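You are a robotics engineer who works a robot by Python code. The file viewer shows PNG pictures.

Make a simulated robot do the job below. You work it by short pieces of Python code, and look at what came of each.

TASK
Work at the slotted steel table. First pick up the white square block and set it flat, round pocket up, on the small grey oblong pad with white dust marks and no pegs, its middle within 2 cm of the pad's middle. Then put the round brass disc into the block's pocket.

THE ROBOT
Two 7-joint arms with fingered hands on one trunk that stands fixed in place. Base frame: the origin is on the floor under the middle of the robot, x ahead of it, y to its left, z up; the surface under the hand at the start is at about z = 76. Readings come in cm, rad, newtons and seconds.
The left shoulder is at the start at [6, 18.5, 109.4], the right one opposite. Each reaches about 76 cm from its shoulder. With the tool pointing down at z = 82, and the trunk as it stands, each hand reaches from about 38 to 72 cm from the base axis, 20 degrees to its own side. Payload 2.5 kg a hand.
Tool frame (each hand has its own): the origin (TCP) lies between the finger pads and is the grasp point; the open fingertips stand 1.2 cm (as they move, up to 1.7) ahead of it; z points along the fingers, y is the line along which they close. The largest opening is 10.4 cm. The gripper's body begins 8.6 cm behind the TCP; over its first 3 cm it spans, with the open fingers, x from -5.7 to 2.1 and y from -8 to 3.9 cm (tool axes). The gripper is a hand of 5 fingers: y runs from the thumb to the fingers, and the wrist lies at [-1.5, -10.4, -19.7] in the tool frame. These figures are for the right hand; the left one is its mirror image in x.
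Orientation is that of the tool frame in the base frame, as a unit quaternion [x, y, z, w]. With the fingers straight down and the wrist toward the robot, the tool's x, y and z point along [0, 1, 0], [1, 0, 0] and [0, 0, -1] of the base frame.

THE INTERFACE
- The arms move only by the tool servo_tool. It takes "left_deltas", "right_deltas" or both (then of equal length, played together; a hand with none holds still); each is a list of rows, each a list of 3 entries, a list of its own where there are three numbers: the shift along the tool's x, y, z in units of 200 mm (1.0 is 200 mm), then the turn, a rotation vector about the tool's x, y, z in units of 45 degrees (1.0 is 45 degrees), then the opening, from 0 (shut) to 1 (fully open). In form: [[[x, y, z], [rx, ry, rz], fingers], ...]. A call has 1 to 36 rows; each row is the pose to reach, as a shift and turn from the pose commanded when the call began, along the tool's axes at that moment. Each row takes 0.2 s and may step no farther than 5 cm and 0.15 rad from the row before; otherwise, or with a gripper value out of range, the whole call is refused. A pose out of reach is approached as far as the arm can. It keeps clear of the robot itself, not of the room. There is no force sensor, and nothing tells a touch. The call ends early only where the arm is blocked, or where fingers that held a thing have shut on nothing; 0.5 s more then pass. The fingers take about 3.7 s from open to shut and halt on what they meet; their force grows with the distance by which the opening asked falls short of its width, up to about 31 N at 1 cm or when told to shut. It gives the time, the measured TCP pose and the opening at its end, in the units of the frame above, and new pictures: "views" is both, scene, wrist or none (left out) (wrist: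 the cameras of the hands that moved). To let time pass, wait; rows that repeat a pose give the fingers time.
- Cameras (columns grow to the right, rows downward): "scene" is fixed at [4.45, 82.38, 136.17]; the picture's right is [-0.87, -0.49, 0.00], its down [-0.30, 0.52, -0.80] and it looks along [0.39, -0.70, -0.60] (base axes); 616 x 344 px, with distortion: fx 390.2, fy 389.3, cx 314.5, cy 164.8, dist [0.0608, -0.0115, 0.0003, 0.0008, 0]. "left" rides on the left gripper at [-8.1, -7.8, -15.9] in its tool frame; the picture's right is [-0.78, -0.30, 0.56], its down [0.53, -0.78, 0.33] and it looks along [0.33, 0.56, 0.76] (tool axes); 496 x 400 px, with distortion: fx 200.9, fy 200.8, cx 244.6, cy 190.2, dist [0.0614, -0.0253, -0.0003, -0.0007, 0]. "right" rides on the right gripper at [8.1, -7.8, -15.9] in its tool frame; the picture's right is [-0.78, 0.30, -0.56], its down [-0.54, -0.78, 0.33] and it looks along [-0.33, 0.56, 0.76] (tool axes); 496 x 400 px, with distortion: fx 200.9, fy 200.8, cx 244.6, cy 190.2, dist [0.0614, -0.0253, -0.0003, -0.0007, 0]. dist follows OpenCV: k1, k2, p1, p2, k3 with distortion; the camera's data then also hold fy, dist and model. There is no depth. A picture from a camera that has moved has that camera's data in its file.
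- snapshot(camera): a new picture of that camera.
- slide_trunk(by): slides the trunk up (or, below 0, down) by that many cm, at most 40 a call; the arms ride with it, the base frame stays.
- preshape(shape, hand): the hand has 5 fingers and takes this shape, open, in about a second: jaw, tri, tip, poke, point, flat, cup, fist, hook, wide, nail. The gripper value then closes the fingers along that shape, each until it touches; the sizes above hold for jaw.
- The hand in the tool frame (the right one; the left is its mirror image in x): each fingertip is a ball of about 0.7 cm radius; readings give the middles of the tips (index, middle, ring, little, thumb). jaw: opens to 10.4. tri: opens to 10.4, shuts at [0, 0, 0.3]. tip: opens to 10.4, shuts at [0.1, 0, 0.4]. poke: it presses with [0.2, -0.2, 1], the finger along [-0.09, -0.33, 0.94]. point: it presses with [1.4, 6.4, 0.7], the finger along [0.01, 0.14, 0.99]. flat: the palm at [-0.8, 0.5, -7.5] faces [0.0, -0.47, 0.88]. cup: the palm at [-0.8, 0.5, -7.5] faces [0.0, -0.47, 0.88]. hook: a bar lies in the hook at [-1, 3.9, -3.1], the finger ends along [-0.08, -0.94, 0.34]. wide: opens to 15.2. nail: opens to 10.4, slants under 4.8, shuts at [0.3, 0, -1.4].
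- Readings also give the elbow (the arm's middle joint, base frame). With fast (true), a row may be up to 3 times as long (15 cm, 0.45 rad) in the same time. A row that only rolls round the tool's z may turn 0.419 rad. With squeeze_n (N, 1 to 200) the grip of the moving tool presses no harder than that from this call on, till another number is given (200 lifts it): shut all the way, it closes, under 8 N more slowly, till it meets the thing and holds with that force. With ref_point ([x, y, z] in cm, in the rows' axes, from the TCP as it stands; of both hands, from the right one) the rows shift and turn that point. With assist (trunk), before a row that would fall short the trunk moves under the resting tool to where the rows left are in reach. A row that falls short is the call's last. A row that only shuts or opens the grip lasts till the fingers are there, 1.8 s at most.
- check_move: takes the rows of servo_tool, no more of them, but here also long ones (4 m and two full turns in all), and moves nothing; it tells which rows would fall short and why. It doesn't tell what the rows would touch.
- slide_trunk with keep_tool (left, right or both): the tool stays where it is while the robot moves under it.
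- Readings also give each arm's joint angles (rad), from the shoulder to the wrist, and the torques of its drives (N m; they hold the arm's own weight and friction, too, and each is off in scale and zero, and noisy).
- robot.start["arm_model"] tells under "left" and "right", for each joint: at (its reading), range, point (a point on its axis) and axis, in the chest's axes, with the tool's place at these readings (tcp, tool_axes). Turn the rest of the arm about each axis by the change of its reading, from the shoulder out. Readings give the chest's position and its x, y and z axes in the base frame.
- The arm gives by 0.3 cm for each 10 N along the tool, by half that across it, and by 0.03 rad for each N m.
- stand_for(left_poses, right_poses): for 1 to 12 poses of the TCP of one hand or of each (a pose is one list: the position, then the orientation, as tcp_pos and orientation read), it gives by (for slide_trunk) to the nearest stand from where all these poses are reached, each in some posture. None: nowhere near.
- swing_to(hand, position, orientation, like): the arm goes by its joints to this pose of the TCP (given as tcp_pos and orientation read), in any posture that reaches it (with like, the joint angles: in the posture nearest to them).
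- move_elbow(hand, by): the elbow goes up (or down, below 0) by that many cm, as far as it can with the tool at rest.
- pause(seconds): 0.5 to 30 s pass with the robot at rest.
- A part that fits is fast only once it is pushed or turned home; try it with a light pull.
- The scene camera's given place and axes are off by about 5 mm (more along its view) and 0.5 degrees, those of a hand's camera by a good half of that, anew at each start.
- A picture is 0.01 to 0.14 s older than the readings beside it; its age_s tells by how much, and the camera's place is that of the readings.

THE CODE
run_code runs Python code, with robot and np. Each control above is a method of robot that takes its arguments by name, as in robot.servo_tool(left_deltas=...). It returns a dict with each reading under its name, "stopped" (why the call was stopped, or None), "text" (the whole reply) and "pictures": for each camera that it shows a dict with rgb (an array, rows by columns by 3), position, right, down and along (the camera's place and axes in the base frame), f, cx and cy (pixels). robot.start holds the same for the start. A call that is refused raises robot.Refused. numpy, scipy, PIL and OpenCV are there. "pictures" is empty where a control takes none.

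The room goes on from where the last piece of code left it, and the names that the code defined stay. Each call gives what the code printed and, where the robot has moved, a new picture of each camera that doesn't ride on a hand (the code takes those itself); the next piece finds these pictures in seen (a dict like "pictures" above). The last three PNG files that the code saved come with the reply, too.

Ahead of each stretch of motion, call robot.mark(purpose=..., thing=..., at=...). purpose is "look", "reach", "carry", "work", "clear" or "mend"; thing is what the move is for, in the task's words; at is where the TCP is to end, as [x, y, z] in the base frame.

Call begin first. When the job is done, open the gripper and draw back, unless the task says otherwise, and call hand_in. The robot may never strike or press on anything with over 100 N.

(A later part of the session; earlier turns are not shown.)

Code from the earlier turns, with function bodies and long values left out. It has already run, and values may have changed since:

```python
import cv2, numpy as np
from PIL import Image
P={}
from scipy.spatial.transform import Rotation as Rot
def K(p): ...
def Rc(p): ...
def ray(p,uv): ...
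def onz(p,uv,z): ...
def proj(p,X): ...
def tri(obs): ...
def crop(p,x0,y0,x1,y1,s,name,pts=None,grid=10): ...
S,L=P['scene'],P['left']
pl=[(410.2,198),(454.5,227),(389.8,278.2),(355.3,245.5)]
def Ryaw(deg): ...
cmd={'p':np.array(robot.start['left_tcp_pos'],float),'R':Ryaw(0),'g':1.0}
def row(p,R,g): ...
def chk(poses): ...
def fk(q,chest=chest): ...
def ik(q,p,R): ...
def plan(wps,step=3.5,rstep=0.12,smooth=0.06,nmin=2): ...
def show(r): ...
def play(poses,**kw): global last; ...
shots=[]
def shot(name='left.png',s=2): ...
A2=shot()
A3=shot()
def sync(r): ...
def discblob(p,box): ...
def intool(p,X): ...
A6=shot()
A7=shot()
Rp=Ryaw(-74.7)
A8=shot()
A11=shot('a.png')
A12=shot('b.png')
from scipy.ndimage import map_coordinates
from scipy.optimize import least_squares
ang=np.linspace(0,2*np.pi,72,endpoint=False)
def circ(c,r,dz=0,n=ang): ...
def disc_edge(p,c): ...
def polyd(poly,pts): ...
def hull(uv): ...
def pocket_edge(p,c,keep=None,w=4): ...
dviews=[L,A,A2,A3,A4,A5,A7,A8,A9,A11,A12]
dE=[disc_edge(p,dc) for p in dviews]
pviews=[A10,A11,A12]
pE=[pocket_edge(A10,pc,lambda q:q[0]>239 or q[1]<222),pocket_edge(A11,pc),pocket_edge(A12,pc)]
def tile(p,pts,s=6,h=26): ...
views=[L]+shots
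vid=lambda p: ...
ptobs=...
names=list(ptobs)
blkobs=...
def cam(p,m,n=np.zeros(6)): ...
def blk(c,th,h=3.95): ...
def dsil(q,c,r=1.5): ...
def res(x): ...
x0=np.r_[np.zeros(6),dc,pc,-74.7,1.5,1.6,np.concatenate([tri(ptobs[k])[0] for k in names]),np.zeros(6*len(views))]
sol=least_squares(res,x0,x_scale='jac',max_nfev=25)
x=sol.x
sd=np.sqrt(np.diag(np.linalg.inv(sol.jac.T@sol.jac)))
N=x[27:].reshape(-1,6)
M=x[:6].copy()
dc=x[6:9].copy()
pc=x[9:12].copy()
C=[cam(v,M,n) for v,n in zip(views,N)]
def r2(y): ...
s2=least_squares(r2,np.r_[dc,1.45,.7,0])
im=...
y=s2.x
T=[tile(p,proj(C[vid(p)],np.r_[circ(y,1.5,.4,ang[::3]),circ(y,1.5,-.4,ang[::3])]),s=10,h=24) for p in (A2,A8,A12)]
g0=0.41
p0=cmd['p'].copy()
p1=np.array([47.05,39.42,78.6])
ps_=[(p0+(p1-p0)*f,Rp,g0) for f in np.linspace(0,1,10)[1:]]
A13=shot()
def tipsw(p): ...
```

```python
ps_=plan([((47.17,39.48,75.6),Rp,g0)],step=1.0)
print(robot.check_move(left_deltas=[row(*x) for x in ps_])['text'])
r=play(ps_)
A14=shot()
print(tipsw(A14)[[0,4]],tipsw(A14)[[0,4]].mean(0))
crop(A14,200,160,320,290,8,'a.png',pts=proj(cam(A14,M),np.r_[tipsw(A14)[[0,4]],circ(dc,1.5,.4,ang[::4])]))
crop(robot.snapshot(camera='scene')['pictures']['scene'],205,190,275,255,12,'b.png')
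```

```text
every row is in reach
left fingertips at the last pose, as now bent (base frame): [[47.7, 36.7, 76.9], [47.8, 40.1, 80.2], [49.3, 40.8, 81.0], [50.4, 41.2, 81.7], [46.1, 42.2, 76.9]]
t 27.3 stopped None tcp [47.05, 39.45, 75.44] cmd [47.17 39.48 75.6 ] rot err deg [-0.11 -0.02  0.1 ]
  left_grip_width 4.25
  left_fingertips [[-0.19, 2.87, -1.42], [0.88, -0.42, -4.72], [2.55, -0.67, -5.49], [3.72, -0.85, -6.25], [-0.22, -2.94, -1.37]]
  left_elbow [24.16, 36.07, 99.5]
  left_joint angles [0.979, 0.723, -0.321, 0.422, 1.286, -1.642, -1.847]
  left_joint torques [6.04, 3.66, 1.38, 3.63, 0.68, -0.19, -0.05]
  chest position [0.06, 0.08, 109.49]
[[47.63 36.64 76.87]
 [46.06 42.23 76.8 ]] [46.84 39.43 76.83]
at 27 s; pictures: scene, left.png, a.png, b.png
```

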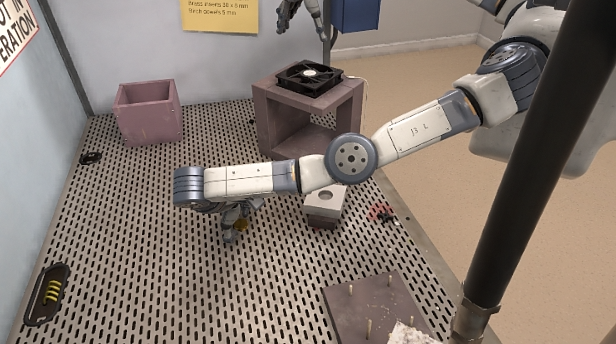

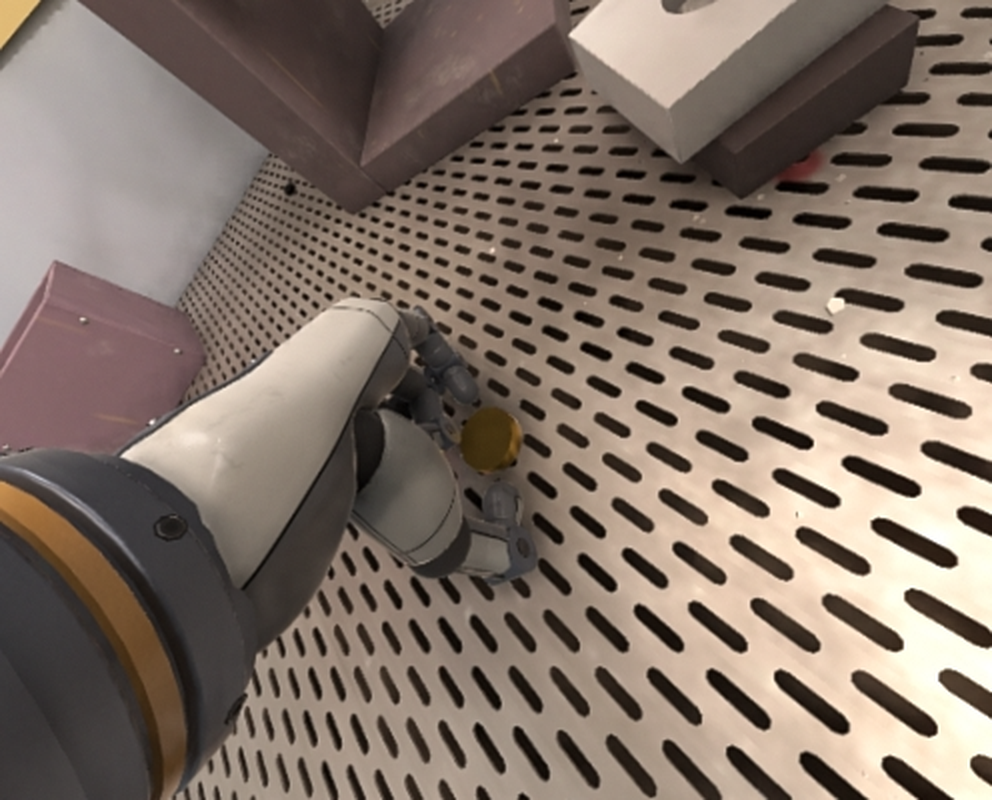

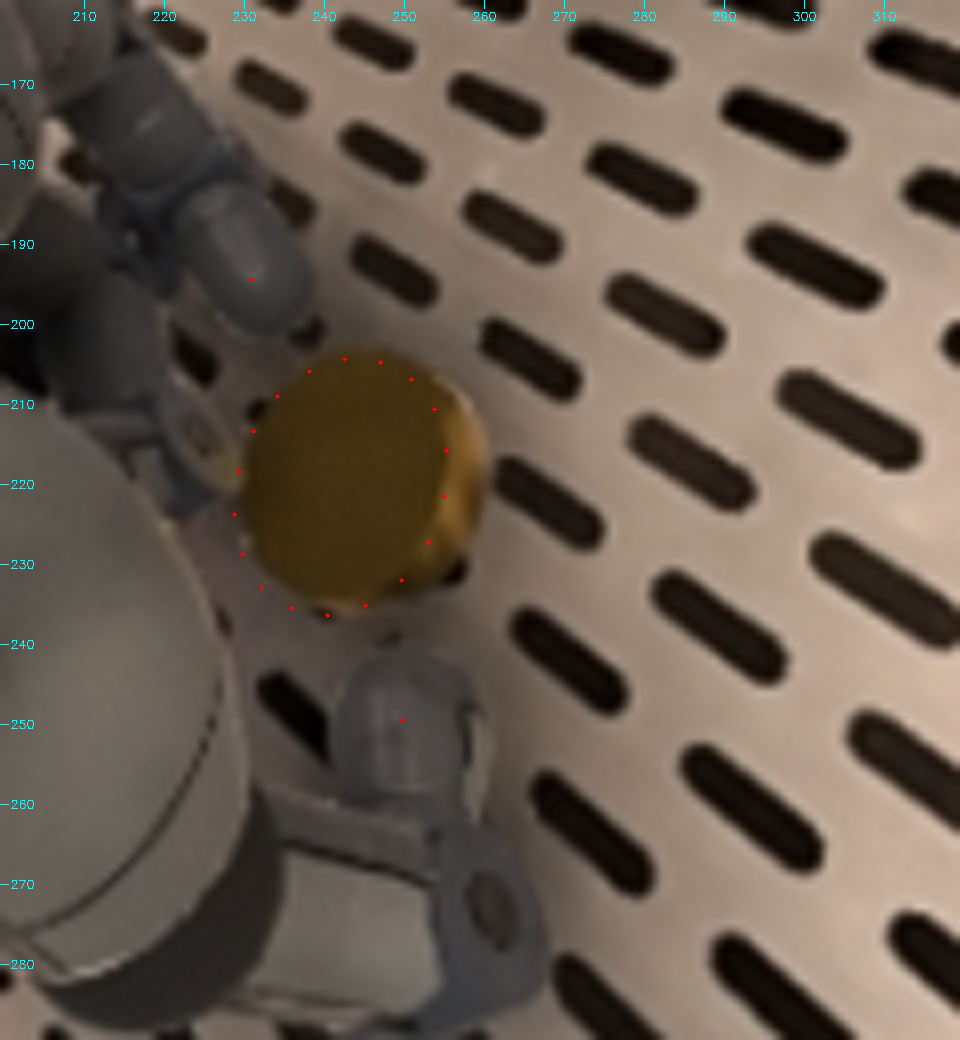

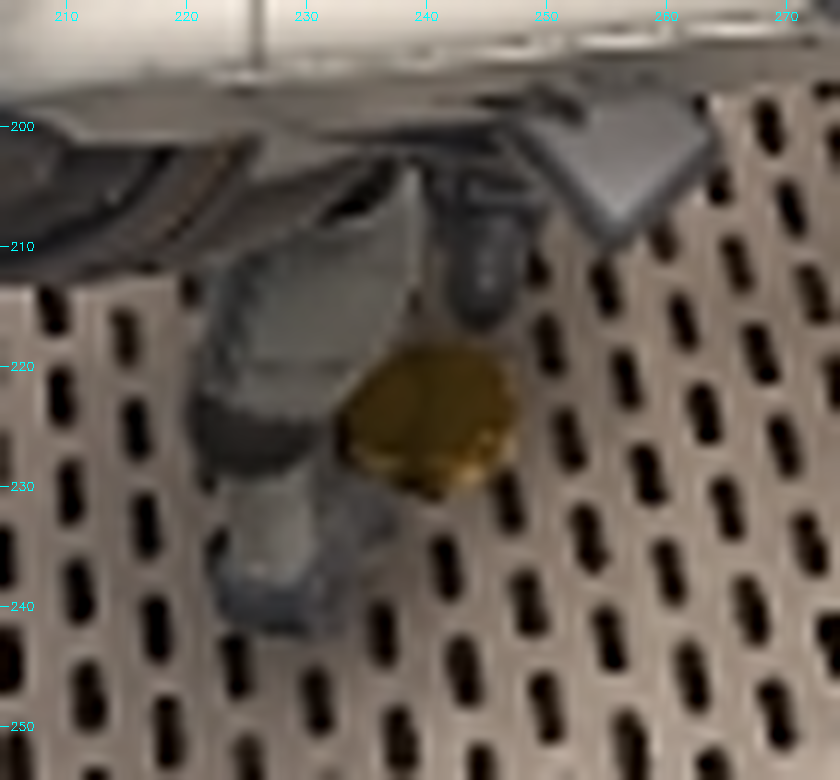

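```python
pd=np.array([47.14,39.3,75.28])
r=play([(pd,Rp,g0)])
A15=shot()
print(tipsw(A15)[[0,4]],tipsw(A15)[[0,4]].mean(0))
crop(A15,200,160,320,290,8,'a.png',pts=proj(cam(A15,M),np.r_[tipsw(A15)[[0,4]],circ(dc,1.5,.4,ang[::4])]))
def shift(p,q,box):
    x0,y0,x1,y1=box;a=cv2.cvtColor(p['rgb'],cv2.COLOR_RGB2GRAY).astype(np.float32);b=cv2.cvtColor(q['rgb'],cv2.COLOR_RGB2GRAY).astype(np.float32)
    W=np.array([[1,0,x0],[0,1,y0]],np.float32)
    cc,W=cv2.findTransformECC(a[y0:y1,x0:x1],b,W,cv2.MOTION_TRANSLATION,(3,100,1e-6),None,1);return W[:,2]-[x0,y0],round(cc,3)
print(shift(A14,A15,(280,200,320,240)),shift(A14,A15,(240,262,264,282)))
```

```text
t 27.9 stopped None tcp [46.99, 39.32, 75.33] cmd [47.14 39.3  75.28] rot err deg [ 0.02 -0.11  0.1 ]
  left_grip_width 4.31
  left_fingertips [[-0.09, 2.81, -1.41], [0.88, -0.42, -4.72], [2.55, -0.67, -5.49], [3.72, -0.85, -6.25], [-0.13, -2.92, -1.48]]
  left_elbow [23.93, 35.92, 99.49]
  left_joint angles [0.969, 0.723, -0.318, 0.435, 1.29, -1.641, -1.841]
  left_joint torques [4.57, 3.56, 1.12, 2.7, 0.41, -0.06, -0.06]
  chest position [0.04, 0.06, 109.5]
[[47.65 36.59 76.74]
 [46.09 42.1  76.81]] [46.87 39.34 76.77]
(array([-0.05,  1.33]), 0.995) (array([-0.22,  0.17]), 0.992)
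at 28 s; pictures: scene, left.png, a.png
```

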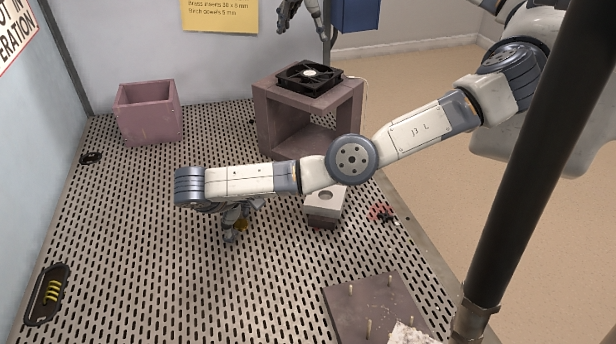

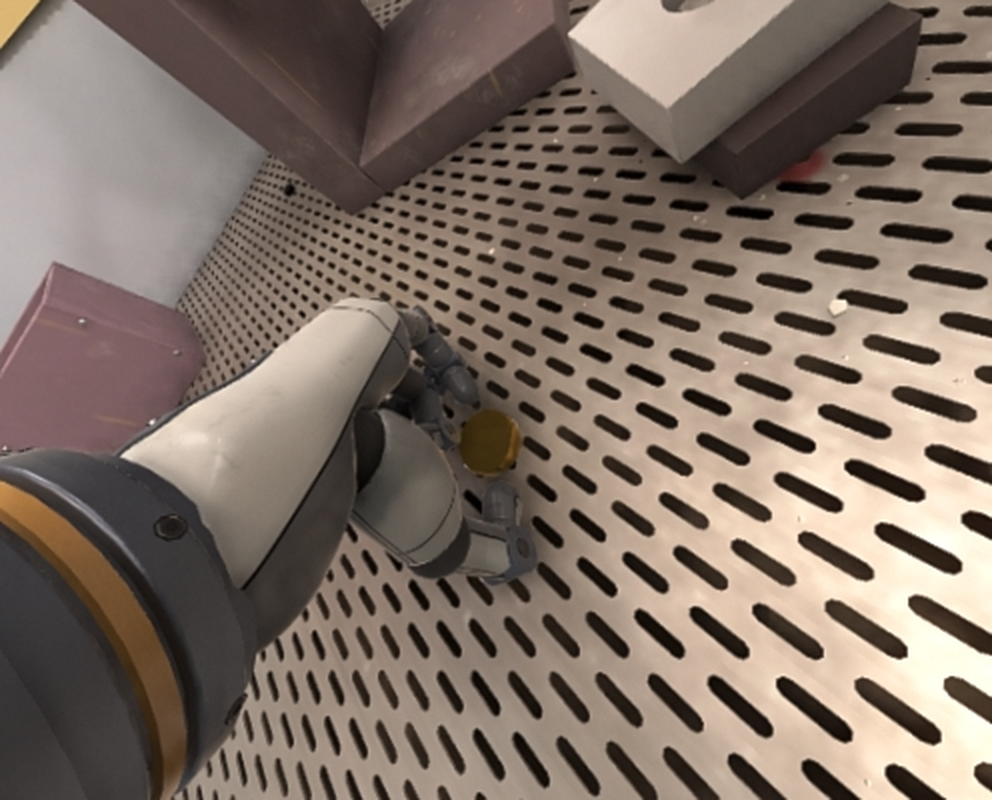

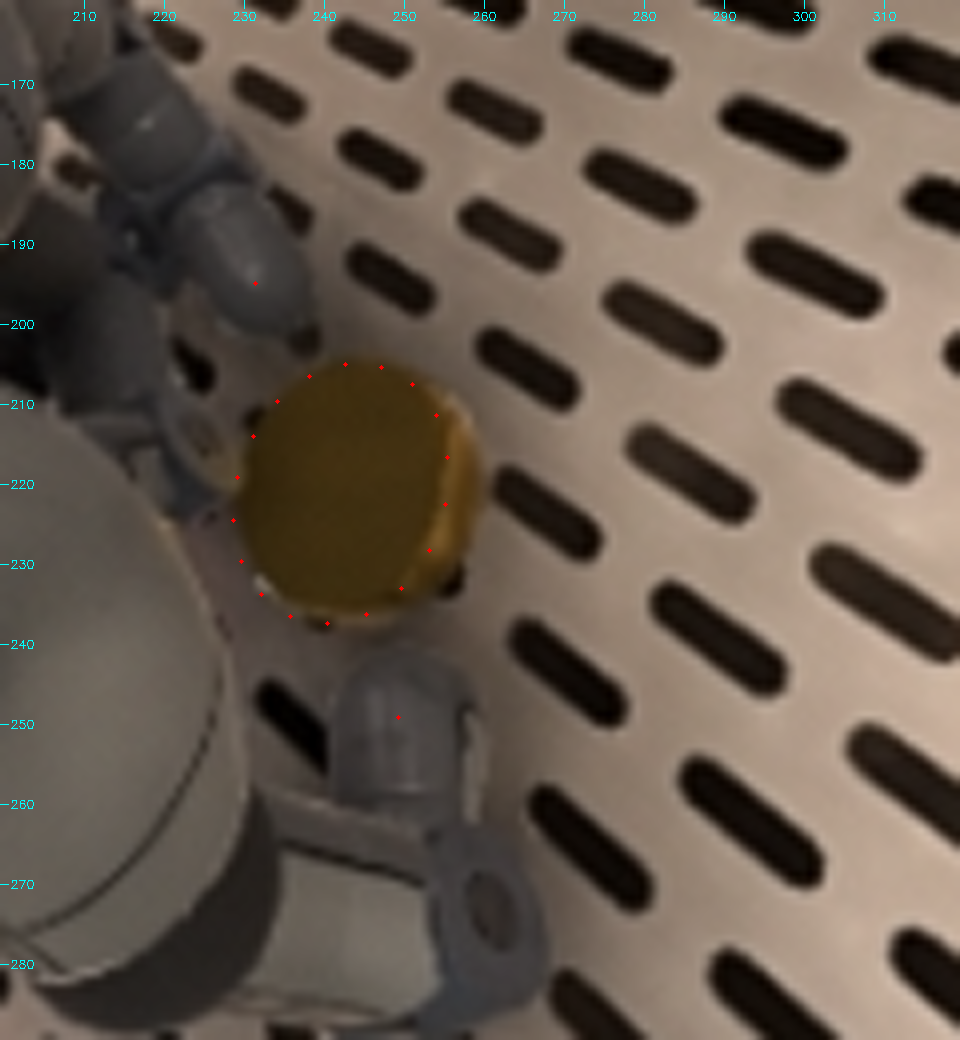

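```python
r=play([(pd,Rp,0.0)],squeeze_n=5)
A16=shot()
crop(A16,200,160,320,290,8,'a.png',pts=proj(cam(A16,M),np.r_[tipsw(A16)[[0,4]],circ(dc,1.5,.4,ang[::4])]))
crop(robot.snapshot(camera='scene')['pictures']['scene'],205,190,275,255,12,'b.png')
```

```text
t 30.0 stopped None tcp [47.09, 39.38, 75.27] cmd [47.14 39.3  75.28] rot err deg [-0.11 -0.02  0.1 ]
  left_grip_width 2.52
  left_fingertips [[-0.27, 1.48, -1.42], [0.94, -0.34, -5.25], [2.56, -0.63, -5.94], [3.57, -0.72, -6.6], [-0.21, -2.64, -1.46]]
  left_elbow [24.45, 35.66, 99.63]
  left_joint angles [0.974, 0.719, -0.319, 0.426, 1.288, -1.639, -1.847]
  left_joint torques [5.07, 3.82, 0.91, 2.72, 0.47, -0.14, -0.01]
  chest position [0.04, 0.07, 109.49]
at 30 s; pictures: scene, left.png, a.png, b.png
```

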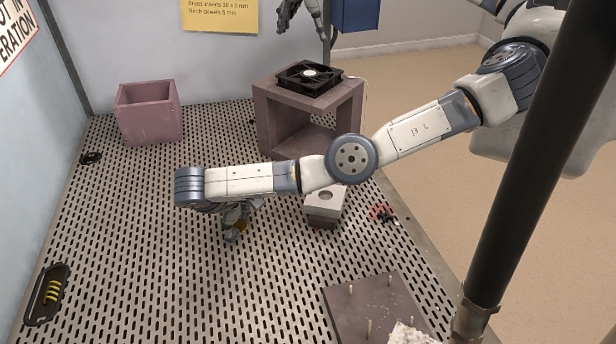

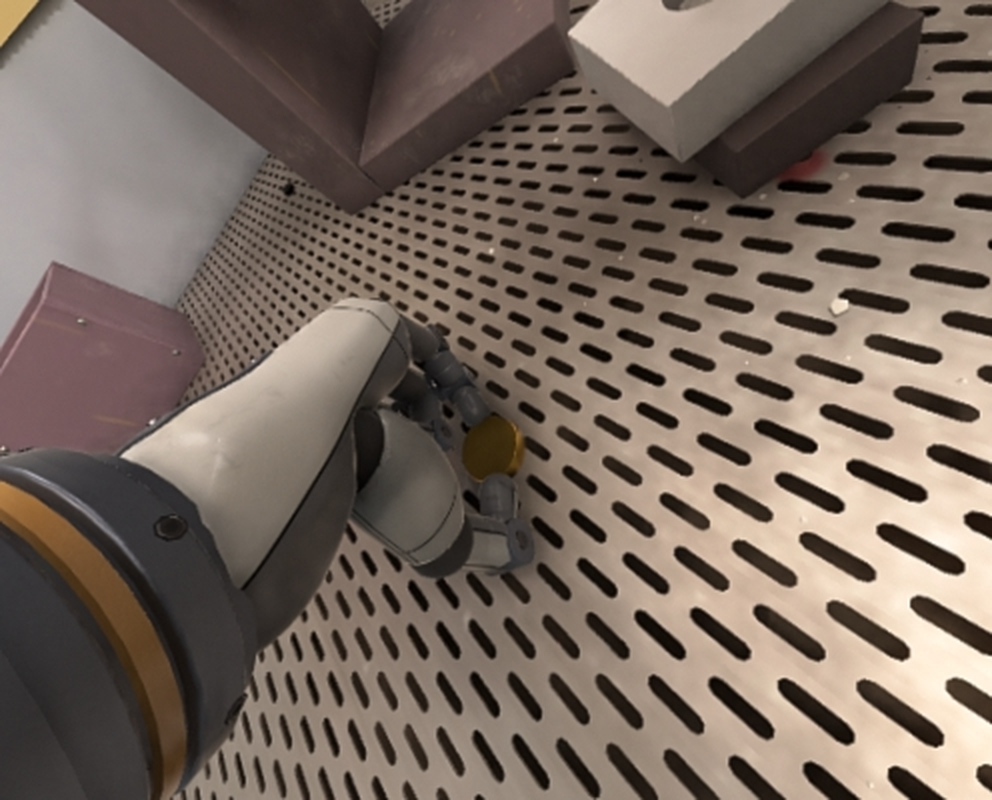

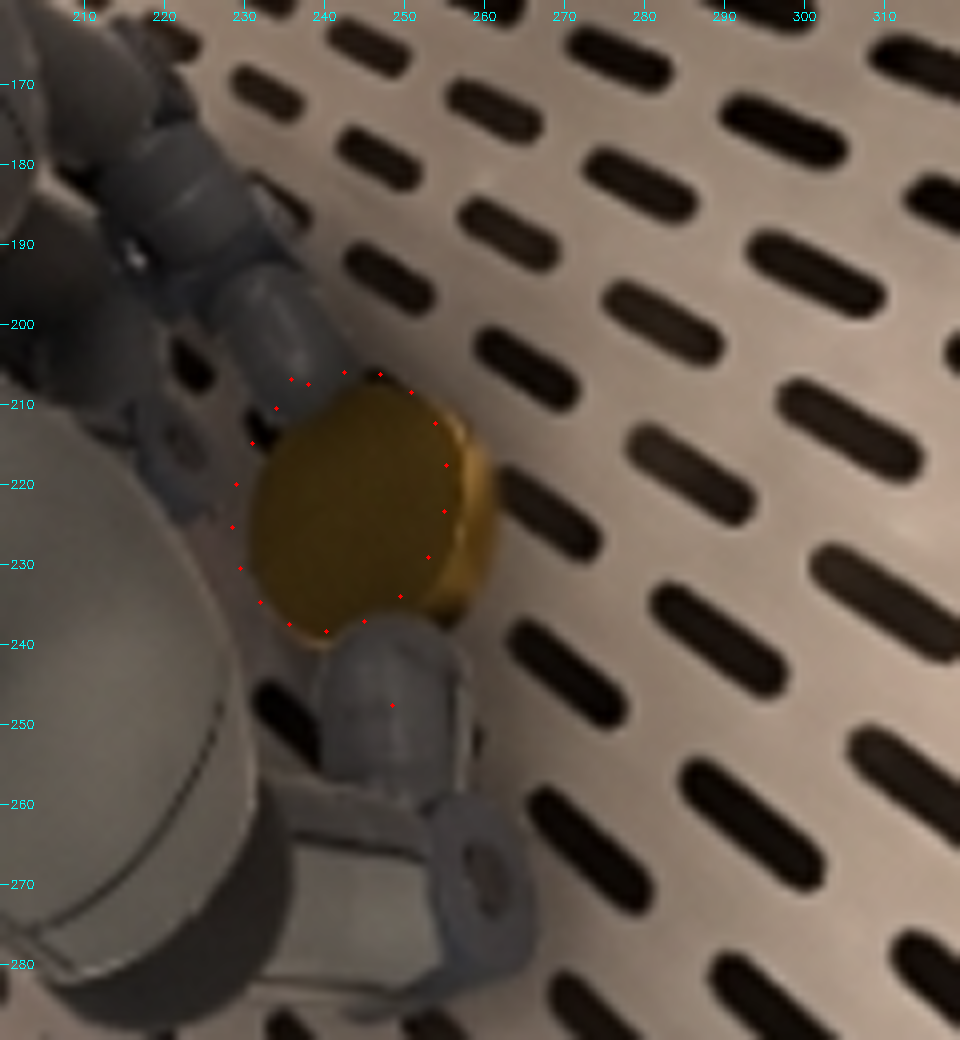

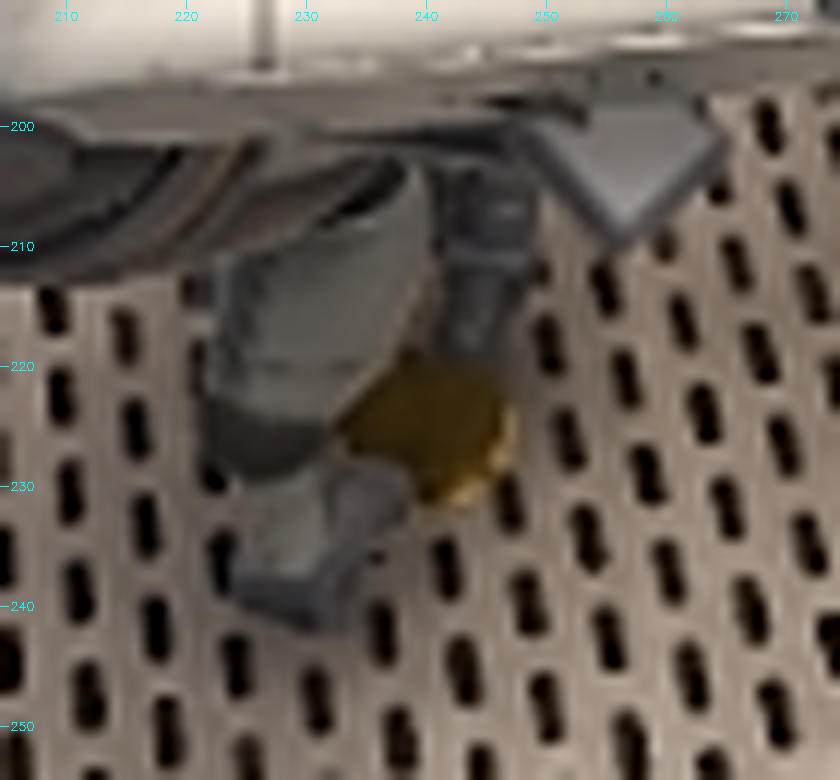

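```python
robot.mark(purpose='carry',thing='round brass disc',at=[33.4,26.9,80.3])
r=play([(pd+[0,0,dz],Rp,0.0) for dz in (0.3,0.8,1.6,2.4)])
A17=shot()
crop(A17,200,160,320,290,8,'a.png',pts=proj(cam(A17,M),np.r_[tipsw(A17)[[0,4]]]))
S17=robot.snapshot(camera='scene')['pictures']['scene']
crop(S17,205,185,275,250,12,'b.png')
```

```text
t 31.3 stopped None tcp [46.98, 39.29, 77.61] cmd [47.14 39.3  77.68] rot err deg [-0.11 -0.02  0.21]
  left_grip_width 2.48
  left_fingertips [[-0.27, 1.48, -1.42], [0.87, -0.33, -5.73], [2.5, -0.61, -6.4], [3.72, -0.57, -6.93], [-0.21, -2.64, -1.46]]
  left_elbow [23.28, 36.5, 99.07]
  left_joint angles [0.932, 0.759, -0.293, 0.578, 1.311, -1.693, -1.744]
  left_joint torques [6.17, 4.26, 1.64, 3.14, 0.73, -0.24, -0.03]
  chest position [0.06, 0.08, 109.49]
at 31 s; pictures: scene, left.png, a.png, b.png
```

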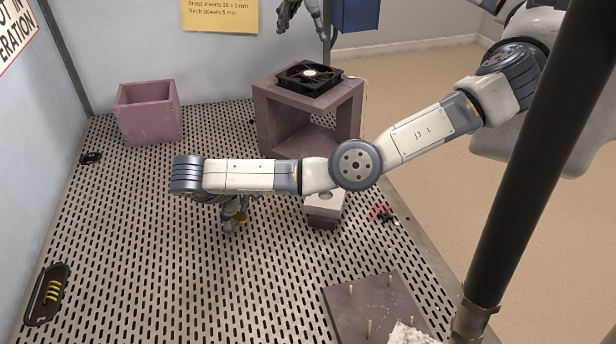

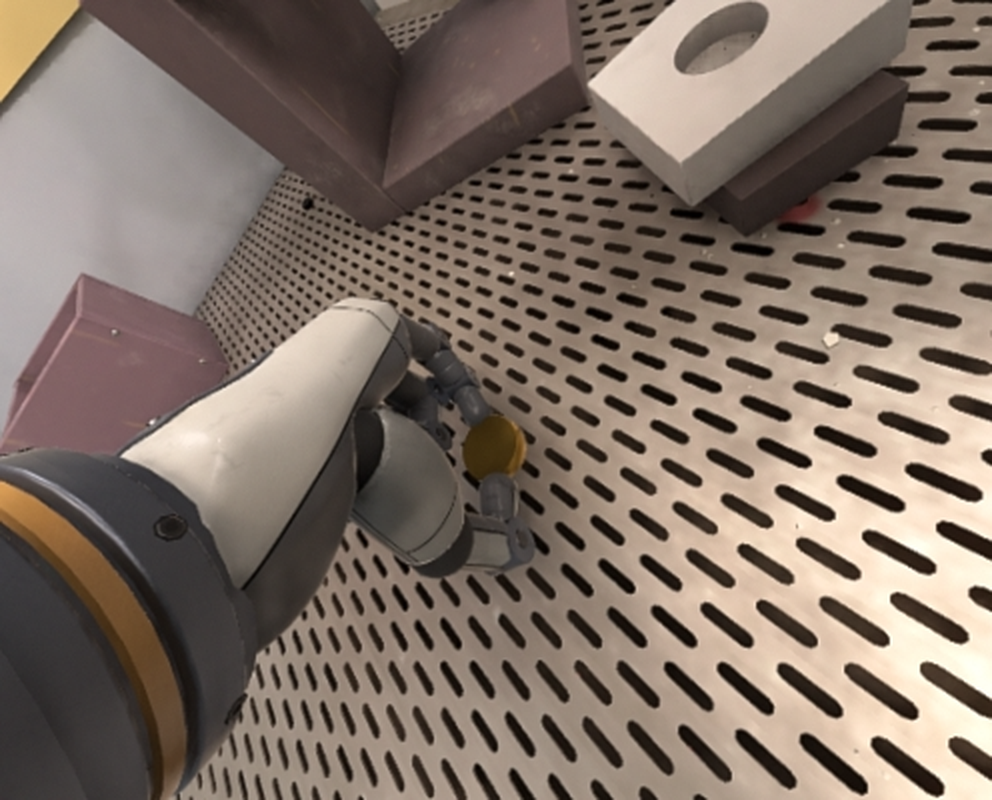

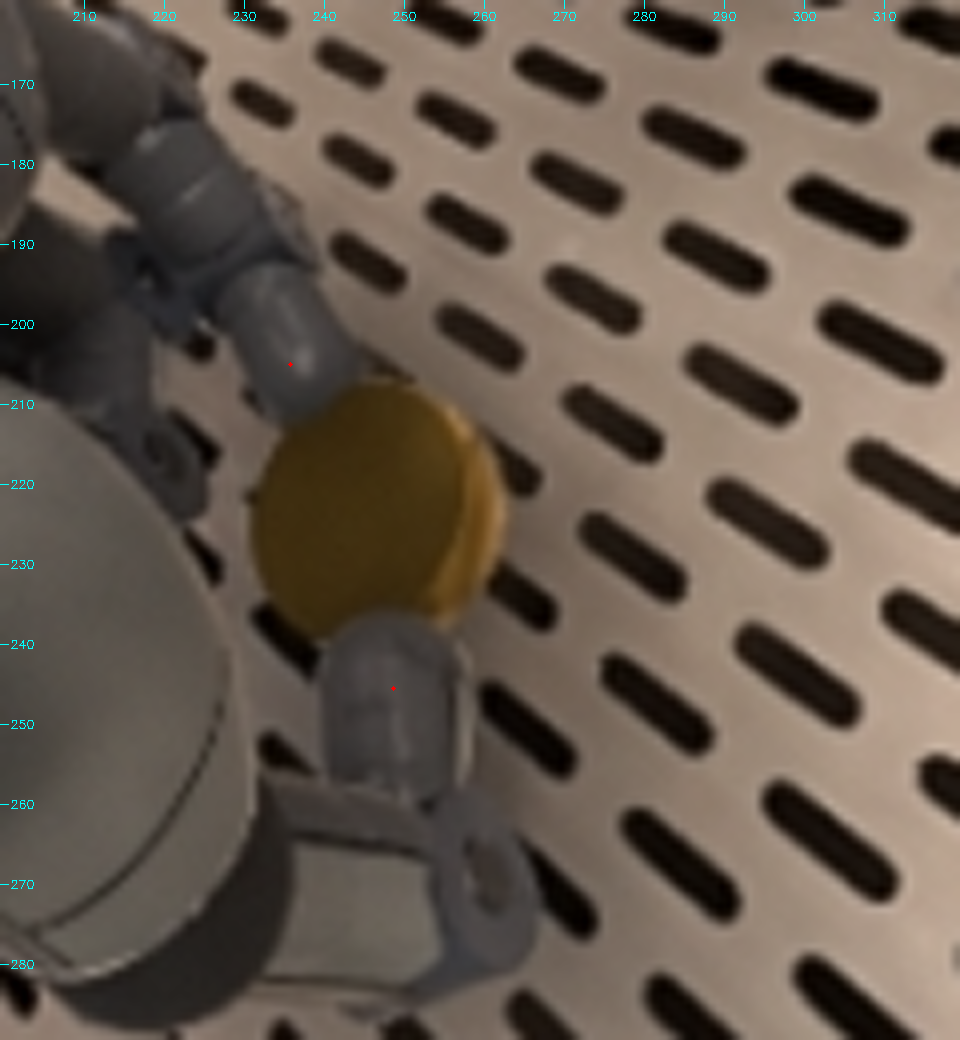

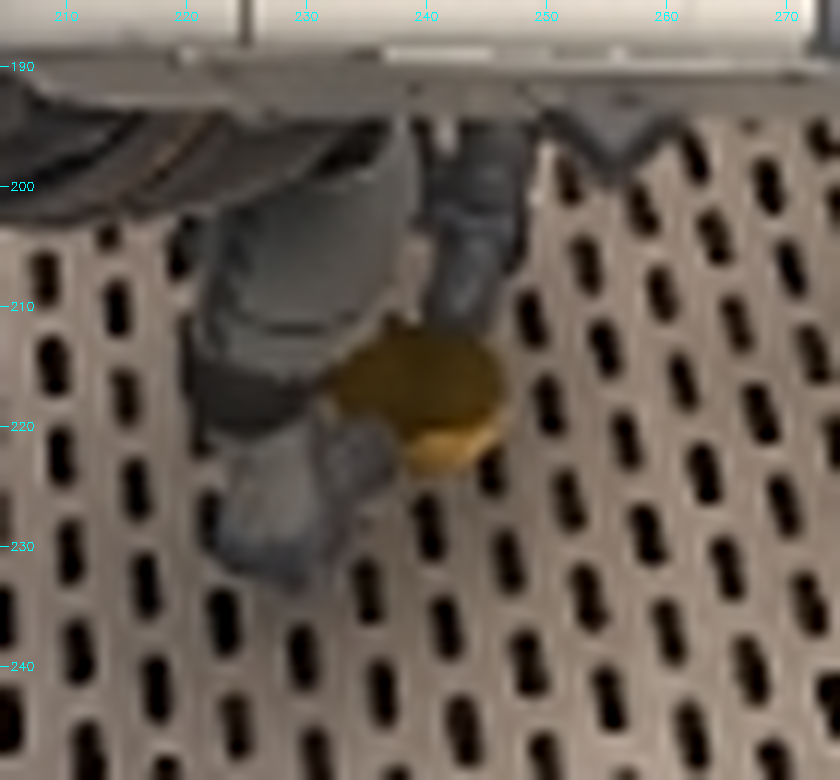

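```python
def avg(camn,n=6):
    ps=[robot.snapshot(camera=camn)['pictures'][camn] for _ in range(n)]
    p=dict(ps[0]);p['f32']=np.mean([q['rgb'].astype(np.float32) for q in ps],0);p['rgb']=np.clip(p['f32']+.5,0,255).astype(np.uint8);return p
# fixed camera in the tool frame
Cs=[cam(v,M,n) for v,n in zip(views,N)]
CT=dict(L);CT['position']=np.mean([intool(v,q['position']) for v,q in zip(views,Cs)],0)
Rm=Rot.from_matrix([(Rc(q)@Rot.from_quat(v['quat']).as_matrix()) for v,q in zip(views,Cs)]).mean().as_matrix()
CT['right'],CT['down'],CT['along']=Rm;print(CT['position'],Rm)
def ct(p): q=dict(CT);q['rgb']=p['rgb'];return q
H=avg('left');SS=avg('scene')
def big(p,c,h,s,pts=None,gain=1.8):
    im=cv2.resize(np.clip(p['rgb'][c[1]-h:c[1]+h,c[0]-h:c[0]+h].astype(float)*gain,0,255).astype(np.uint8),None,fx=s,fy=s,interpolation=cv2.INTER_CUBIC)
    if pts is not None:
        for k,pp_ in enumerate(pts):
            for q in pp_: cv2.circle(im,tuple(int(v) for v in np.round((q-np.array(c)+h+.5)*s-.5)),2,[(0,0,255),(255,0,0),(0,255,0)][k],-1)
    return im
d15=onz(CT,(242.2,220.3),-(dc[2]+.4-75.33));print(d15)
d17=onz(CT,(244.2,223.2),d15[2]);print(d17)
n24=ang[::3]
T=[big(A15,(245,222),25,10,[proj(CT,circ(d15,1.5,0,n24)),proj(CT,circ(d15,1.5,.8,n24))]),big(A16,(245,222),25,10,[proj(CT,circ(d17,1.5,0,n24)),proj(CT,circ(d17,1.5,.8,n24))]),big(H,(245,222),25,10,[proj(CT,circ(d17,1.5,0,n24)),proj(CT,circ(d17,1.5,.8,n24))])]
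ds=onz(S,(240.3,223.3),76.7);ds2=ds+(A17['tcp']-A15['tcp'])+Rp@(d17-d15)
U=[big(S,(240,220),15,16,[proj(S,circ(ds,1.5,0,n24)),proj(S,circ(ds,1.5,-.8,n24))],1.2),big(SS,(240,220),15,16,[proj(S,circ(ds2,1.5,0,n24)),proj(S,circ(ds2,1.5,-.8,n24))]),big(SS,(240,220),15,16)]
Image.fromarray(np.hstack(T)).save('a.png');Image.fromarray(np.hstack(U)).save('b.png')
```

```text
[ -7.98  -8.29 -15.94] [[-0.77 -0.3   0.56]
 [ 0.54 -0.78  0.33]
 [ 0.33  0.56  0.76]]
[-0.19 -0.13 -1.16]
[-0.29 -0.49 -1.16]
at 31 s; pictures: a.png, b.png
```

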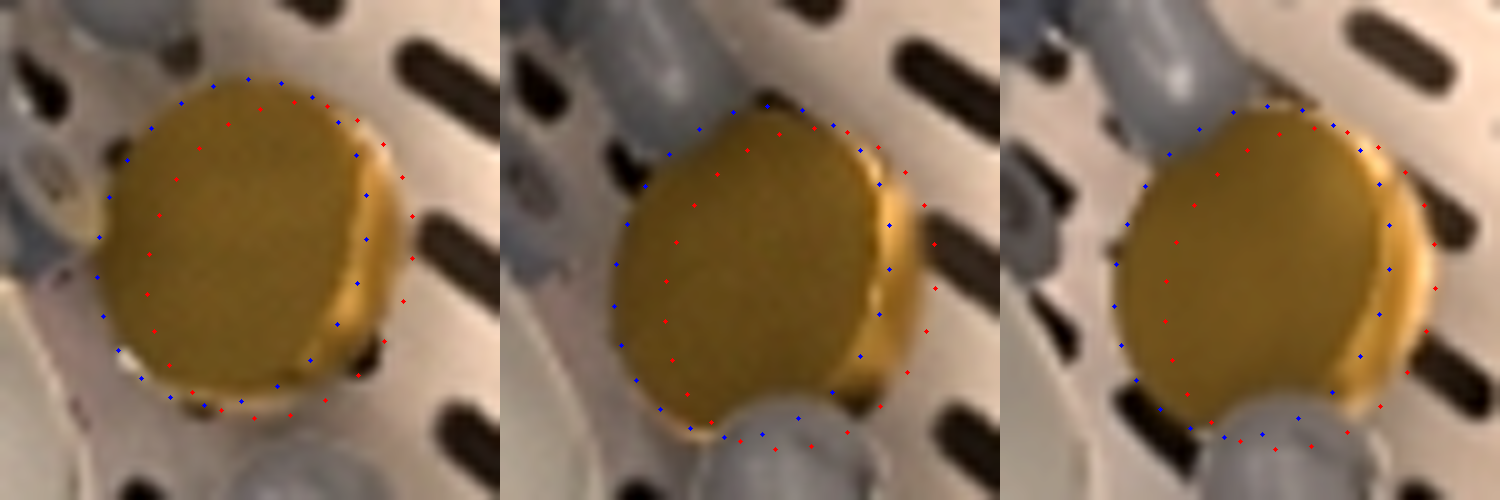

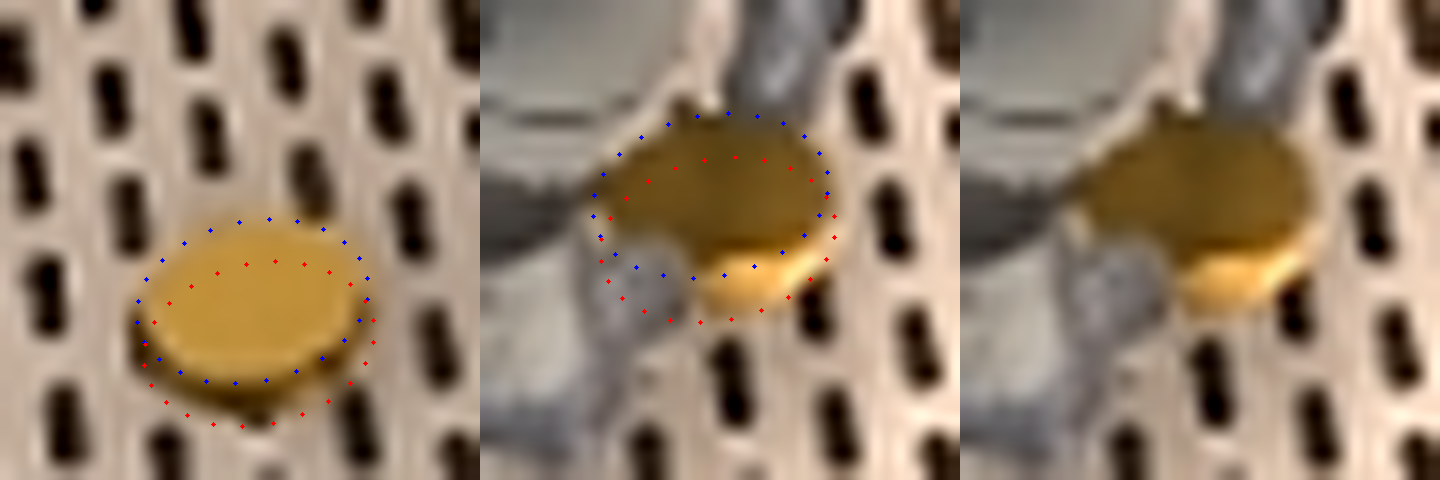

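```python
ps_=plan([((45.5,37.8,82.6),Rp,0),((34.6,27.4,82.8),Rp,0),((33.7,26.6,81.4),Rp,0)],step=2.2,smooth=0.04)
print(robot.check_move(left_deltas=[row(*x) for x in ps_])['text'])
r=play(ps_)
A18=shot();H=avg('left');SS=avg('scene')
Image.fromarray(np.hstack([big(H,(248,224),30,12,gain=1.4),big(H,(248,224),30,12,[proj(CT,circ(d17,1.5,0,n24)),proj(CT,circ(d17,1.5,.8,n24)),proj(cam(A18,M),circ(pc,1.6,0,n24))],gain=1.4)])).save('a.png')
crop(SS,290,160,360,235,12,'b.png')
```

```text
every row is in reach
left fingertips at the last pose, as now bent (base frame): [[33.7, 25.1, 82.7], [34.4, 27.1, 87.0], [35.9, 27.8, 87.7], [37.0, 28.1, 88.2], [32.7, 29.0, 82.8]]
t 34.5 stopped None tcp [33.57, 26.54, 81.29] cmd [33.7 26.6 81.4] rot err deg [-0.11 -0.02  0.1 ]
  left_grip_width 2.48
  left_fingertips [[-0.27, 1.48, -1.42], [0.87, -0.33, -5.73], [2.5, -0.61, -6.4], [3.72, -0.57, -6.93], [-0.21, -2.64, -1.46]]
  left_elbow [7.58, 40.39, 93.62]
  left_joint angles [-0.033, 0.932, 0.185, 1.943, 1.564, -1.571, -1.004]
  left_joint torques [2.71, 5.95, 2.67, 2.38, 0.76, 0.21, -0.01]
  chest position [0.06, 0.08, 109.49]
at 35 s; pictures: scene, left.png, a.png, b.png
```

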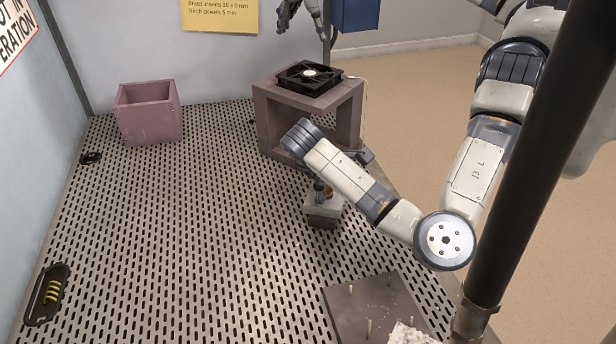

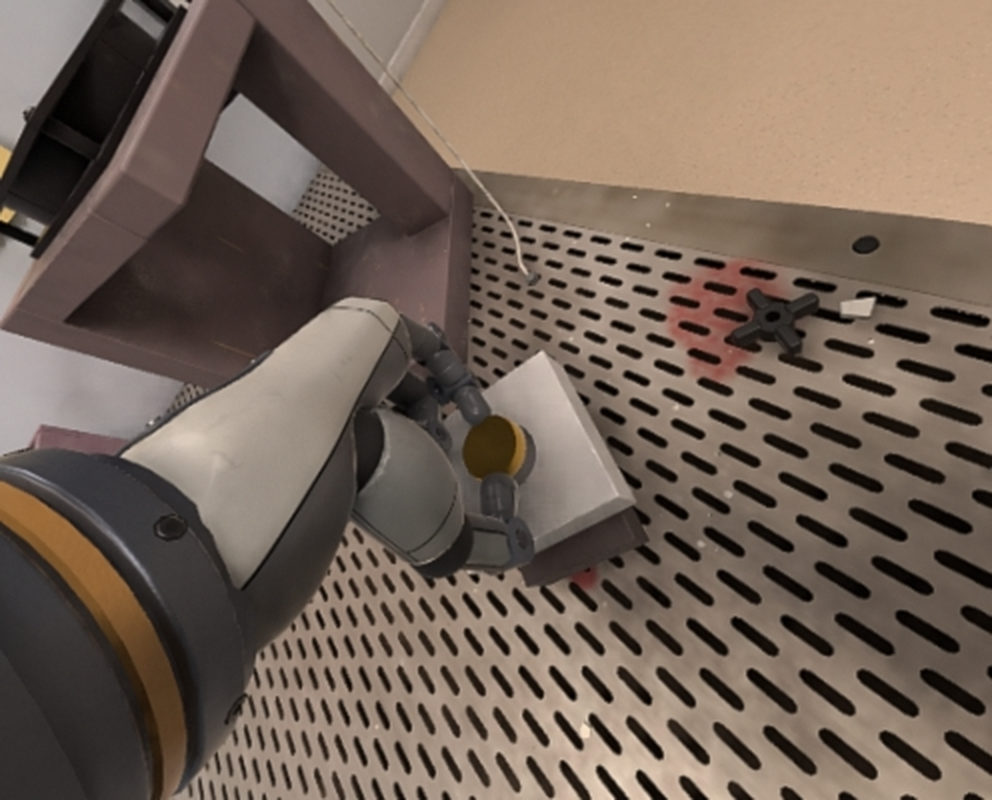

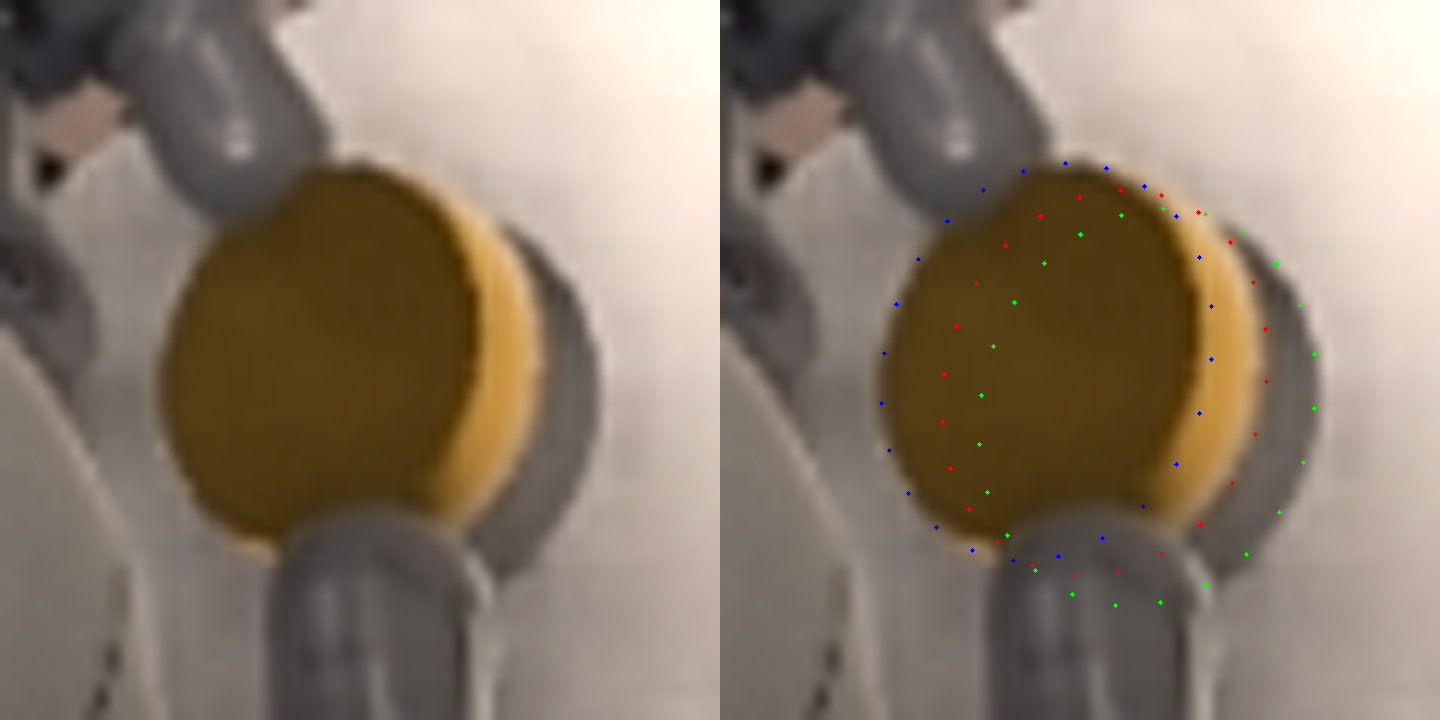

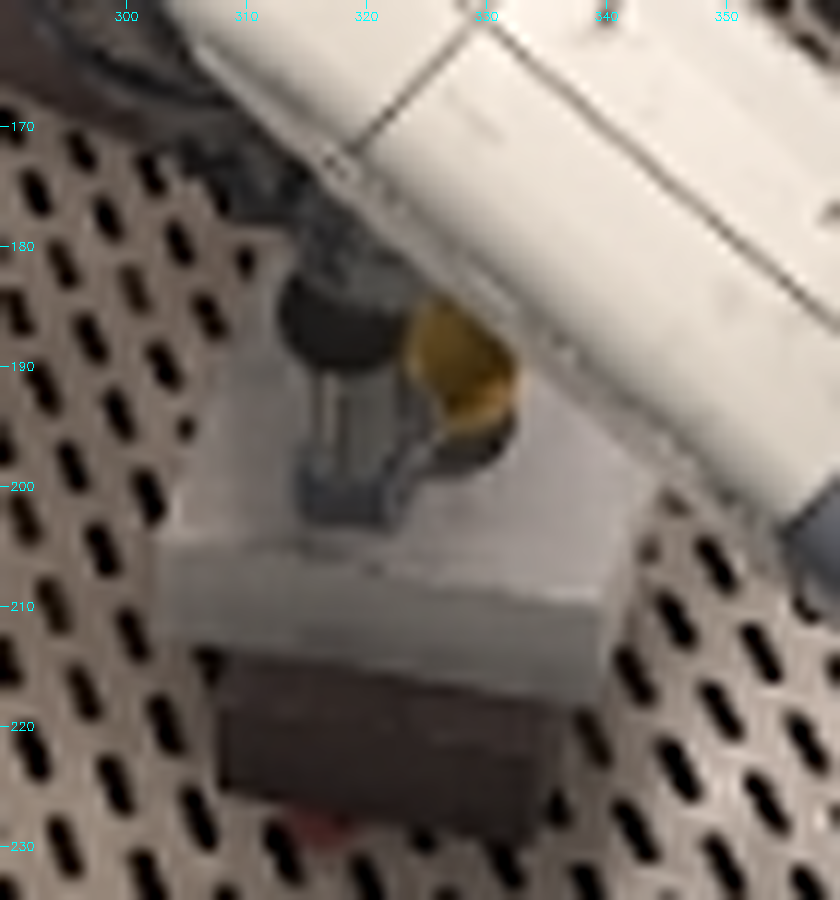

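```python
def edges(p,uv,m,keep,w=2.5,ch=None):
    g=p['f32'].mean(2) if ch is None else ch;out=[]
    for q in uv:
        if not keep(q): continue
        d=(q-m)/np.linalg.norm(q-m);t=np.linspace(-w,w,81);pts=q+t[:,None]*d
        v=map_coordinates(g,[pts[:,1],pts[:,0]],order=3);i=np.gradient(v).argmax()
        if 2<i<78: out.append(pts[i])
    return np.array(out)
def tcirc(c,r,dz,tx,ty,n=ang): return c+Rot.from_rotvec([tx,ty,0]).apply(circ([0,0,0],r,dz,n))
pt=intool(A18,pc);print('pocket by readings',pt)
uv=proj(CT,circ(pt,1.6));eP=edges(H,uv,uv.mean(0),lambda q:q[0]>261.5)
uv=proj(CT,circ(d17,1.5));eT=edges(H,uv,uv.mean(0),lambda q:not(233.5<q[0]<245 and q[1]<220) and not(q[1]>233 and q[0]>239))
sP=least_squares(lambda y:np.r_[polyd(hull(proj(CT,circ([y[0],y[1],pt[2]],1.59))),eP)],pt[:2]);print('pocket',sP.x,np.std(sP.fun))
sT=least_squares(lambda y:np.r_[polyd(hull(proj(CT,tcirc(np.array([y[0],y[1],-1.16]),y[2],0,y[3],y[4]))),eT)],[-.29,-.49,1.5,0,0]);print('disc top',sT.x[:3],np.degrees(sT.x[3:]),np.std(sT.fun))
y=sT.x;c=np.array([y[0],y[1],-1.16]);print('bottom centre',tcirc(c,1.5,.8,*y[3:]).mean(0))
Image.fromarray(np.hstack([big(H,(248,224),30,12,[eT,eP],gain=1.4),big(H,(248,224),30,12,[proj(CT,tcirc(c,y[2],0,*y[3:],n24)),proj(CT,tcirc(c,y[2],.8,*y[3:],n24)),proj(CT,circ([*sP.x,pt[2]],1.59,0,n24))],gain=1.4)])).save('a.png')
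# same fit on the disc lying on the table, as a control
A15['f32']=A15['rgb'].astype(np.float32)
uv=proj(CT,circ(d15,1.5));e15=edges(A15,uv,uv.mean(0),lambda q:not(q[0]<235 and q[1]<216))
s=least_squares(lambda y:polyd(hull(proj(CT,tcirc(np.array([y[0],y[1],-1.16]),y[2],0,y[3],y[4]))),e15),[-.19,-.13,1.5,0,0],loss='soft_l1',f_scale=.3);print('control',s.x[:3],np.degrees(s.x[3:]))
```

```text
pocket by readings [-0.25 -0.46  0.53]
pocket [-0.15 -0.5 ] 0.18460405648561068
disc top [-0.26 -0.43  1.47] [ 0.83 -0.17] 0.15788107448796546
bottom centre [-0.26 -0.44 -0.36]
control [-0.18 -0.07  1.5 ] [ 1.49 -2.18]
at 35 s; pictures: a.png
```

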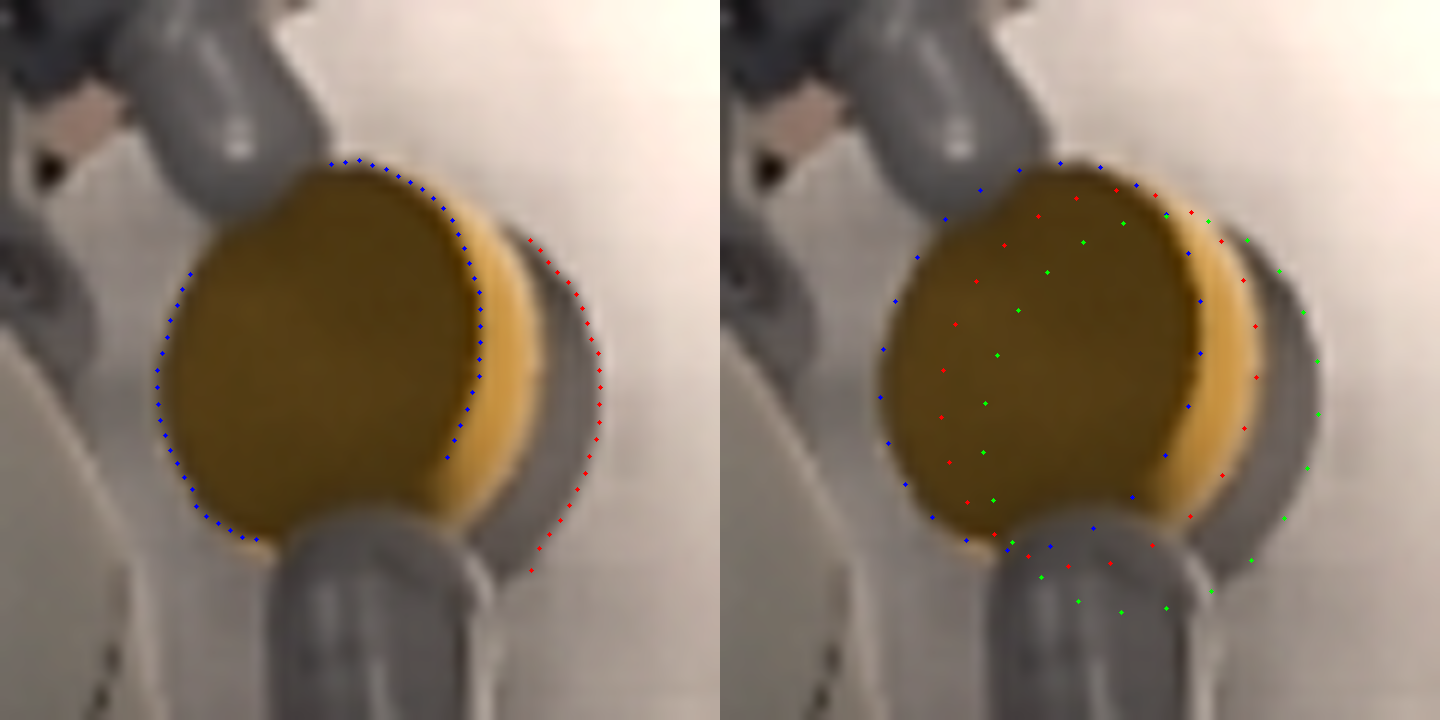

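```python
pq=np.array([33.77,26.67,80.55])
r=play(plan([(pq,Rp,0)],step=0.5))
def measure():
    global H,SS
    Ax=shot();H=avg('left');SS=avg('scene')
    pt=intool(Ax,pc);print('pocket by readings',pt)
    uv=proj(CT,circ(d17,1.5));eT=edges(H,uv,uv.mean(0),lambda q:not(233.5<q[0]<245 and q[1]<220) and not(q[1]>233 and q[0]>239))
    sT=least_squares(lambda y:np.r_[polyd(hull(proj(CT,tcirc(np.array([y[0],y[1],-1.16]),y[2],0,y[3],y[4]))),eT)],[-.29,-.49,1.5,0,0]);print('disc top',sT.x[:3],np.degrees(sT.x[3:]))
    Image.fromarray(big(H,(262,222),55,9,gain=1.3)).save('a.png');crop(SS,290,160,360,235,12,'b.png')
    return Ax
H18=H
A19=measure();H19=H
# block corners' motion between the two pictures gives the pocket's place in the tool
for box,uv in [((262,170,280,186),(270.5,175.5)),((296,238,316,254),(307.5,247))]:
    for Hq,Aq in [(H19,A19)]:
        X=onz(CT,uv,intool(A18,pc)[2]);z2=intool(Aq,pc)[2]
        pred=proj(CT,[X[0],X[1],z2])[0]-uv
        print('pred shift for pure descent',pred)
```

```text
t 35.4 stopped None tcp [33.71, 26.81, 80.29] cmd [33.77 26.67 80.55] rot err deg [-0.13  0.1   0.1 ]
  left_grip_width 2.48
  left_fingertips [[-0.27, 1.48, -1.42], [0.87, -0.33, -5.73], [2.5, -0.61, -6.4], [3.72, -0.57, -6.93], [-0.21, -2.64, -1.46]]
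  left_elbow [7.46, 40.2, 93.21]
  left_joint angles [-0.04, 0.923, 0.173, 1.923, 1.552, -1.559, -1.028]
  left_joint torques [2.15, 5.82, 3.0, 2.53, 0.75, 0.27, 0.0]
  chest position [0.06, 0.08, 109.49]
pocket by readings [-0.46 -0.24 -0.47]
disc top [-0.27 -0.41  1.49] [4.   0.38]
pred shift for pure descent [-4.71 -3.96]
pred shift for pure descent [-4.31 -1.6 ]
at 35 s; pictures: scene, left.png, a.png, b.png
```

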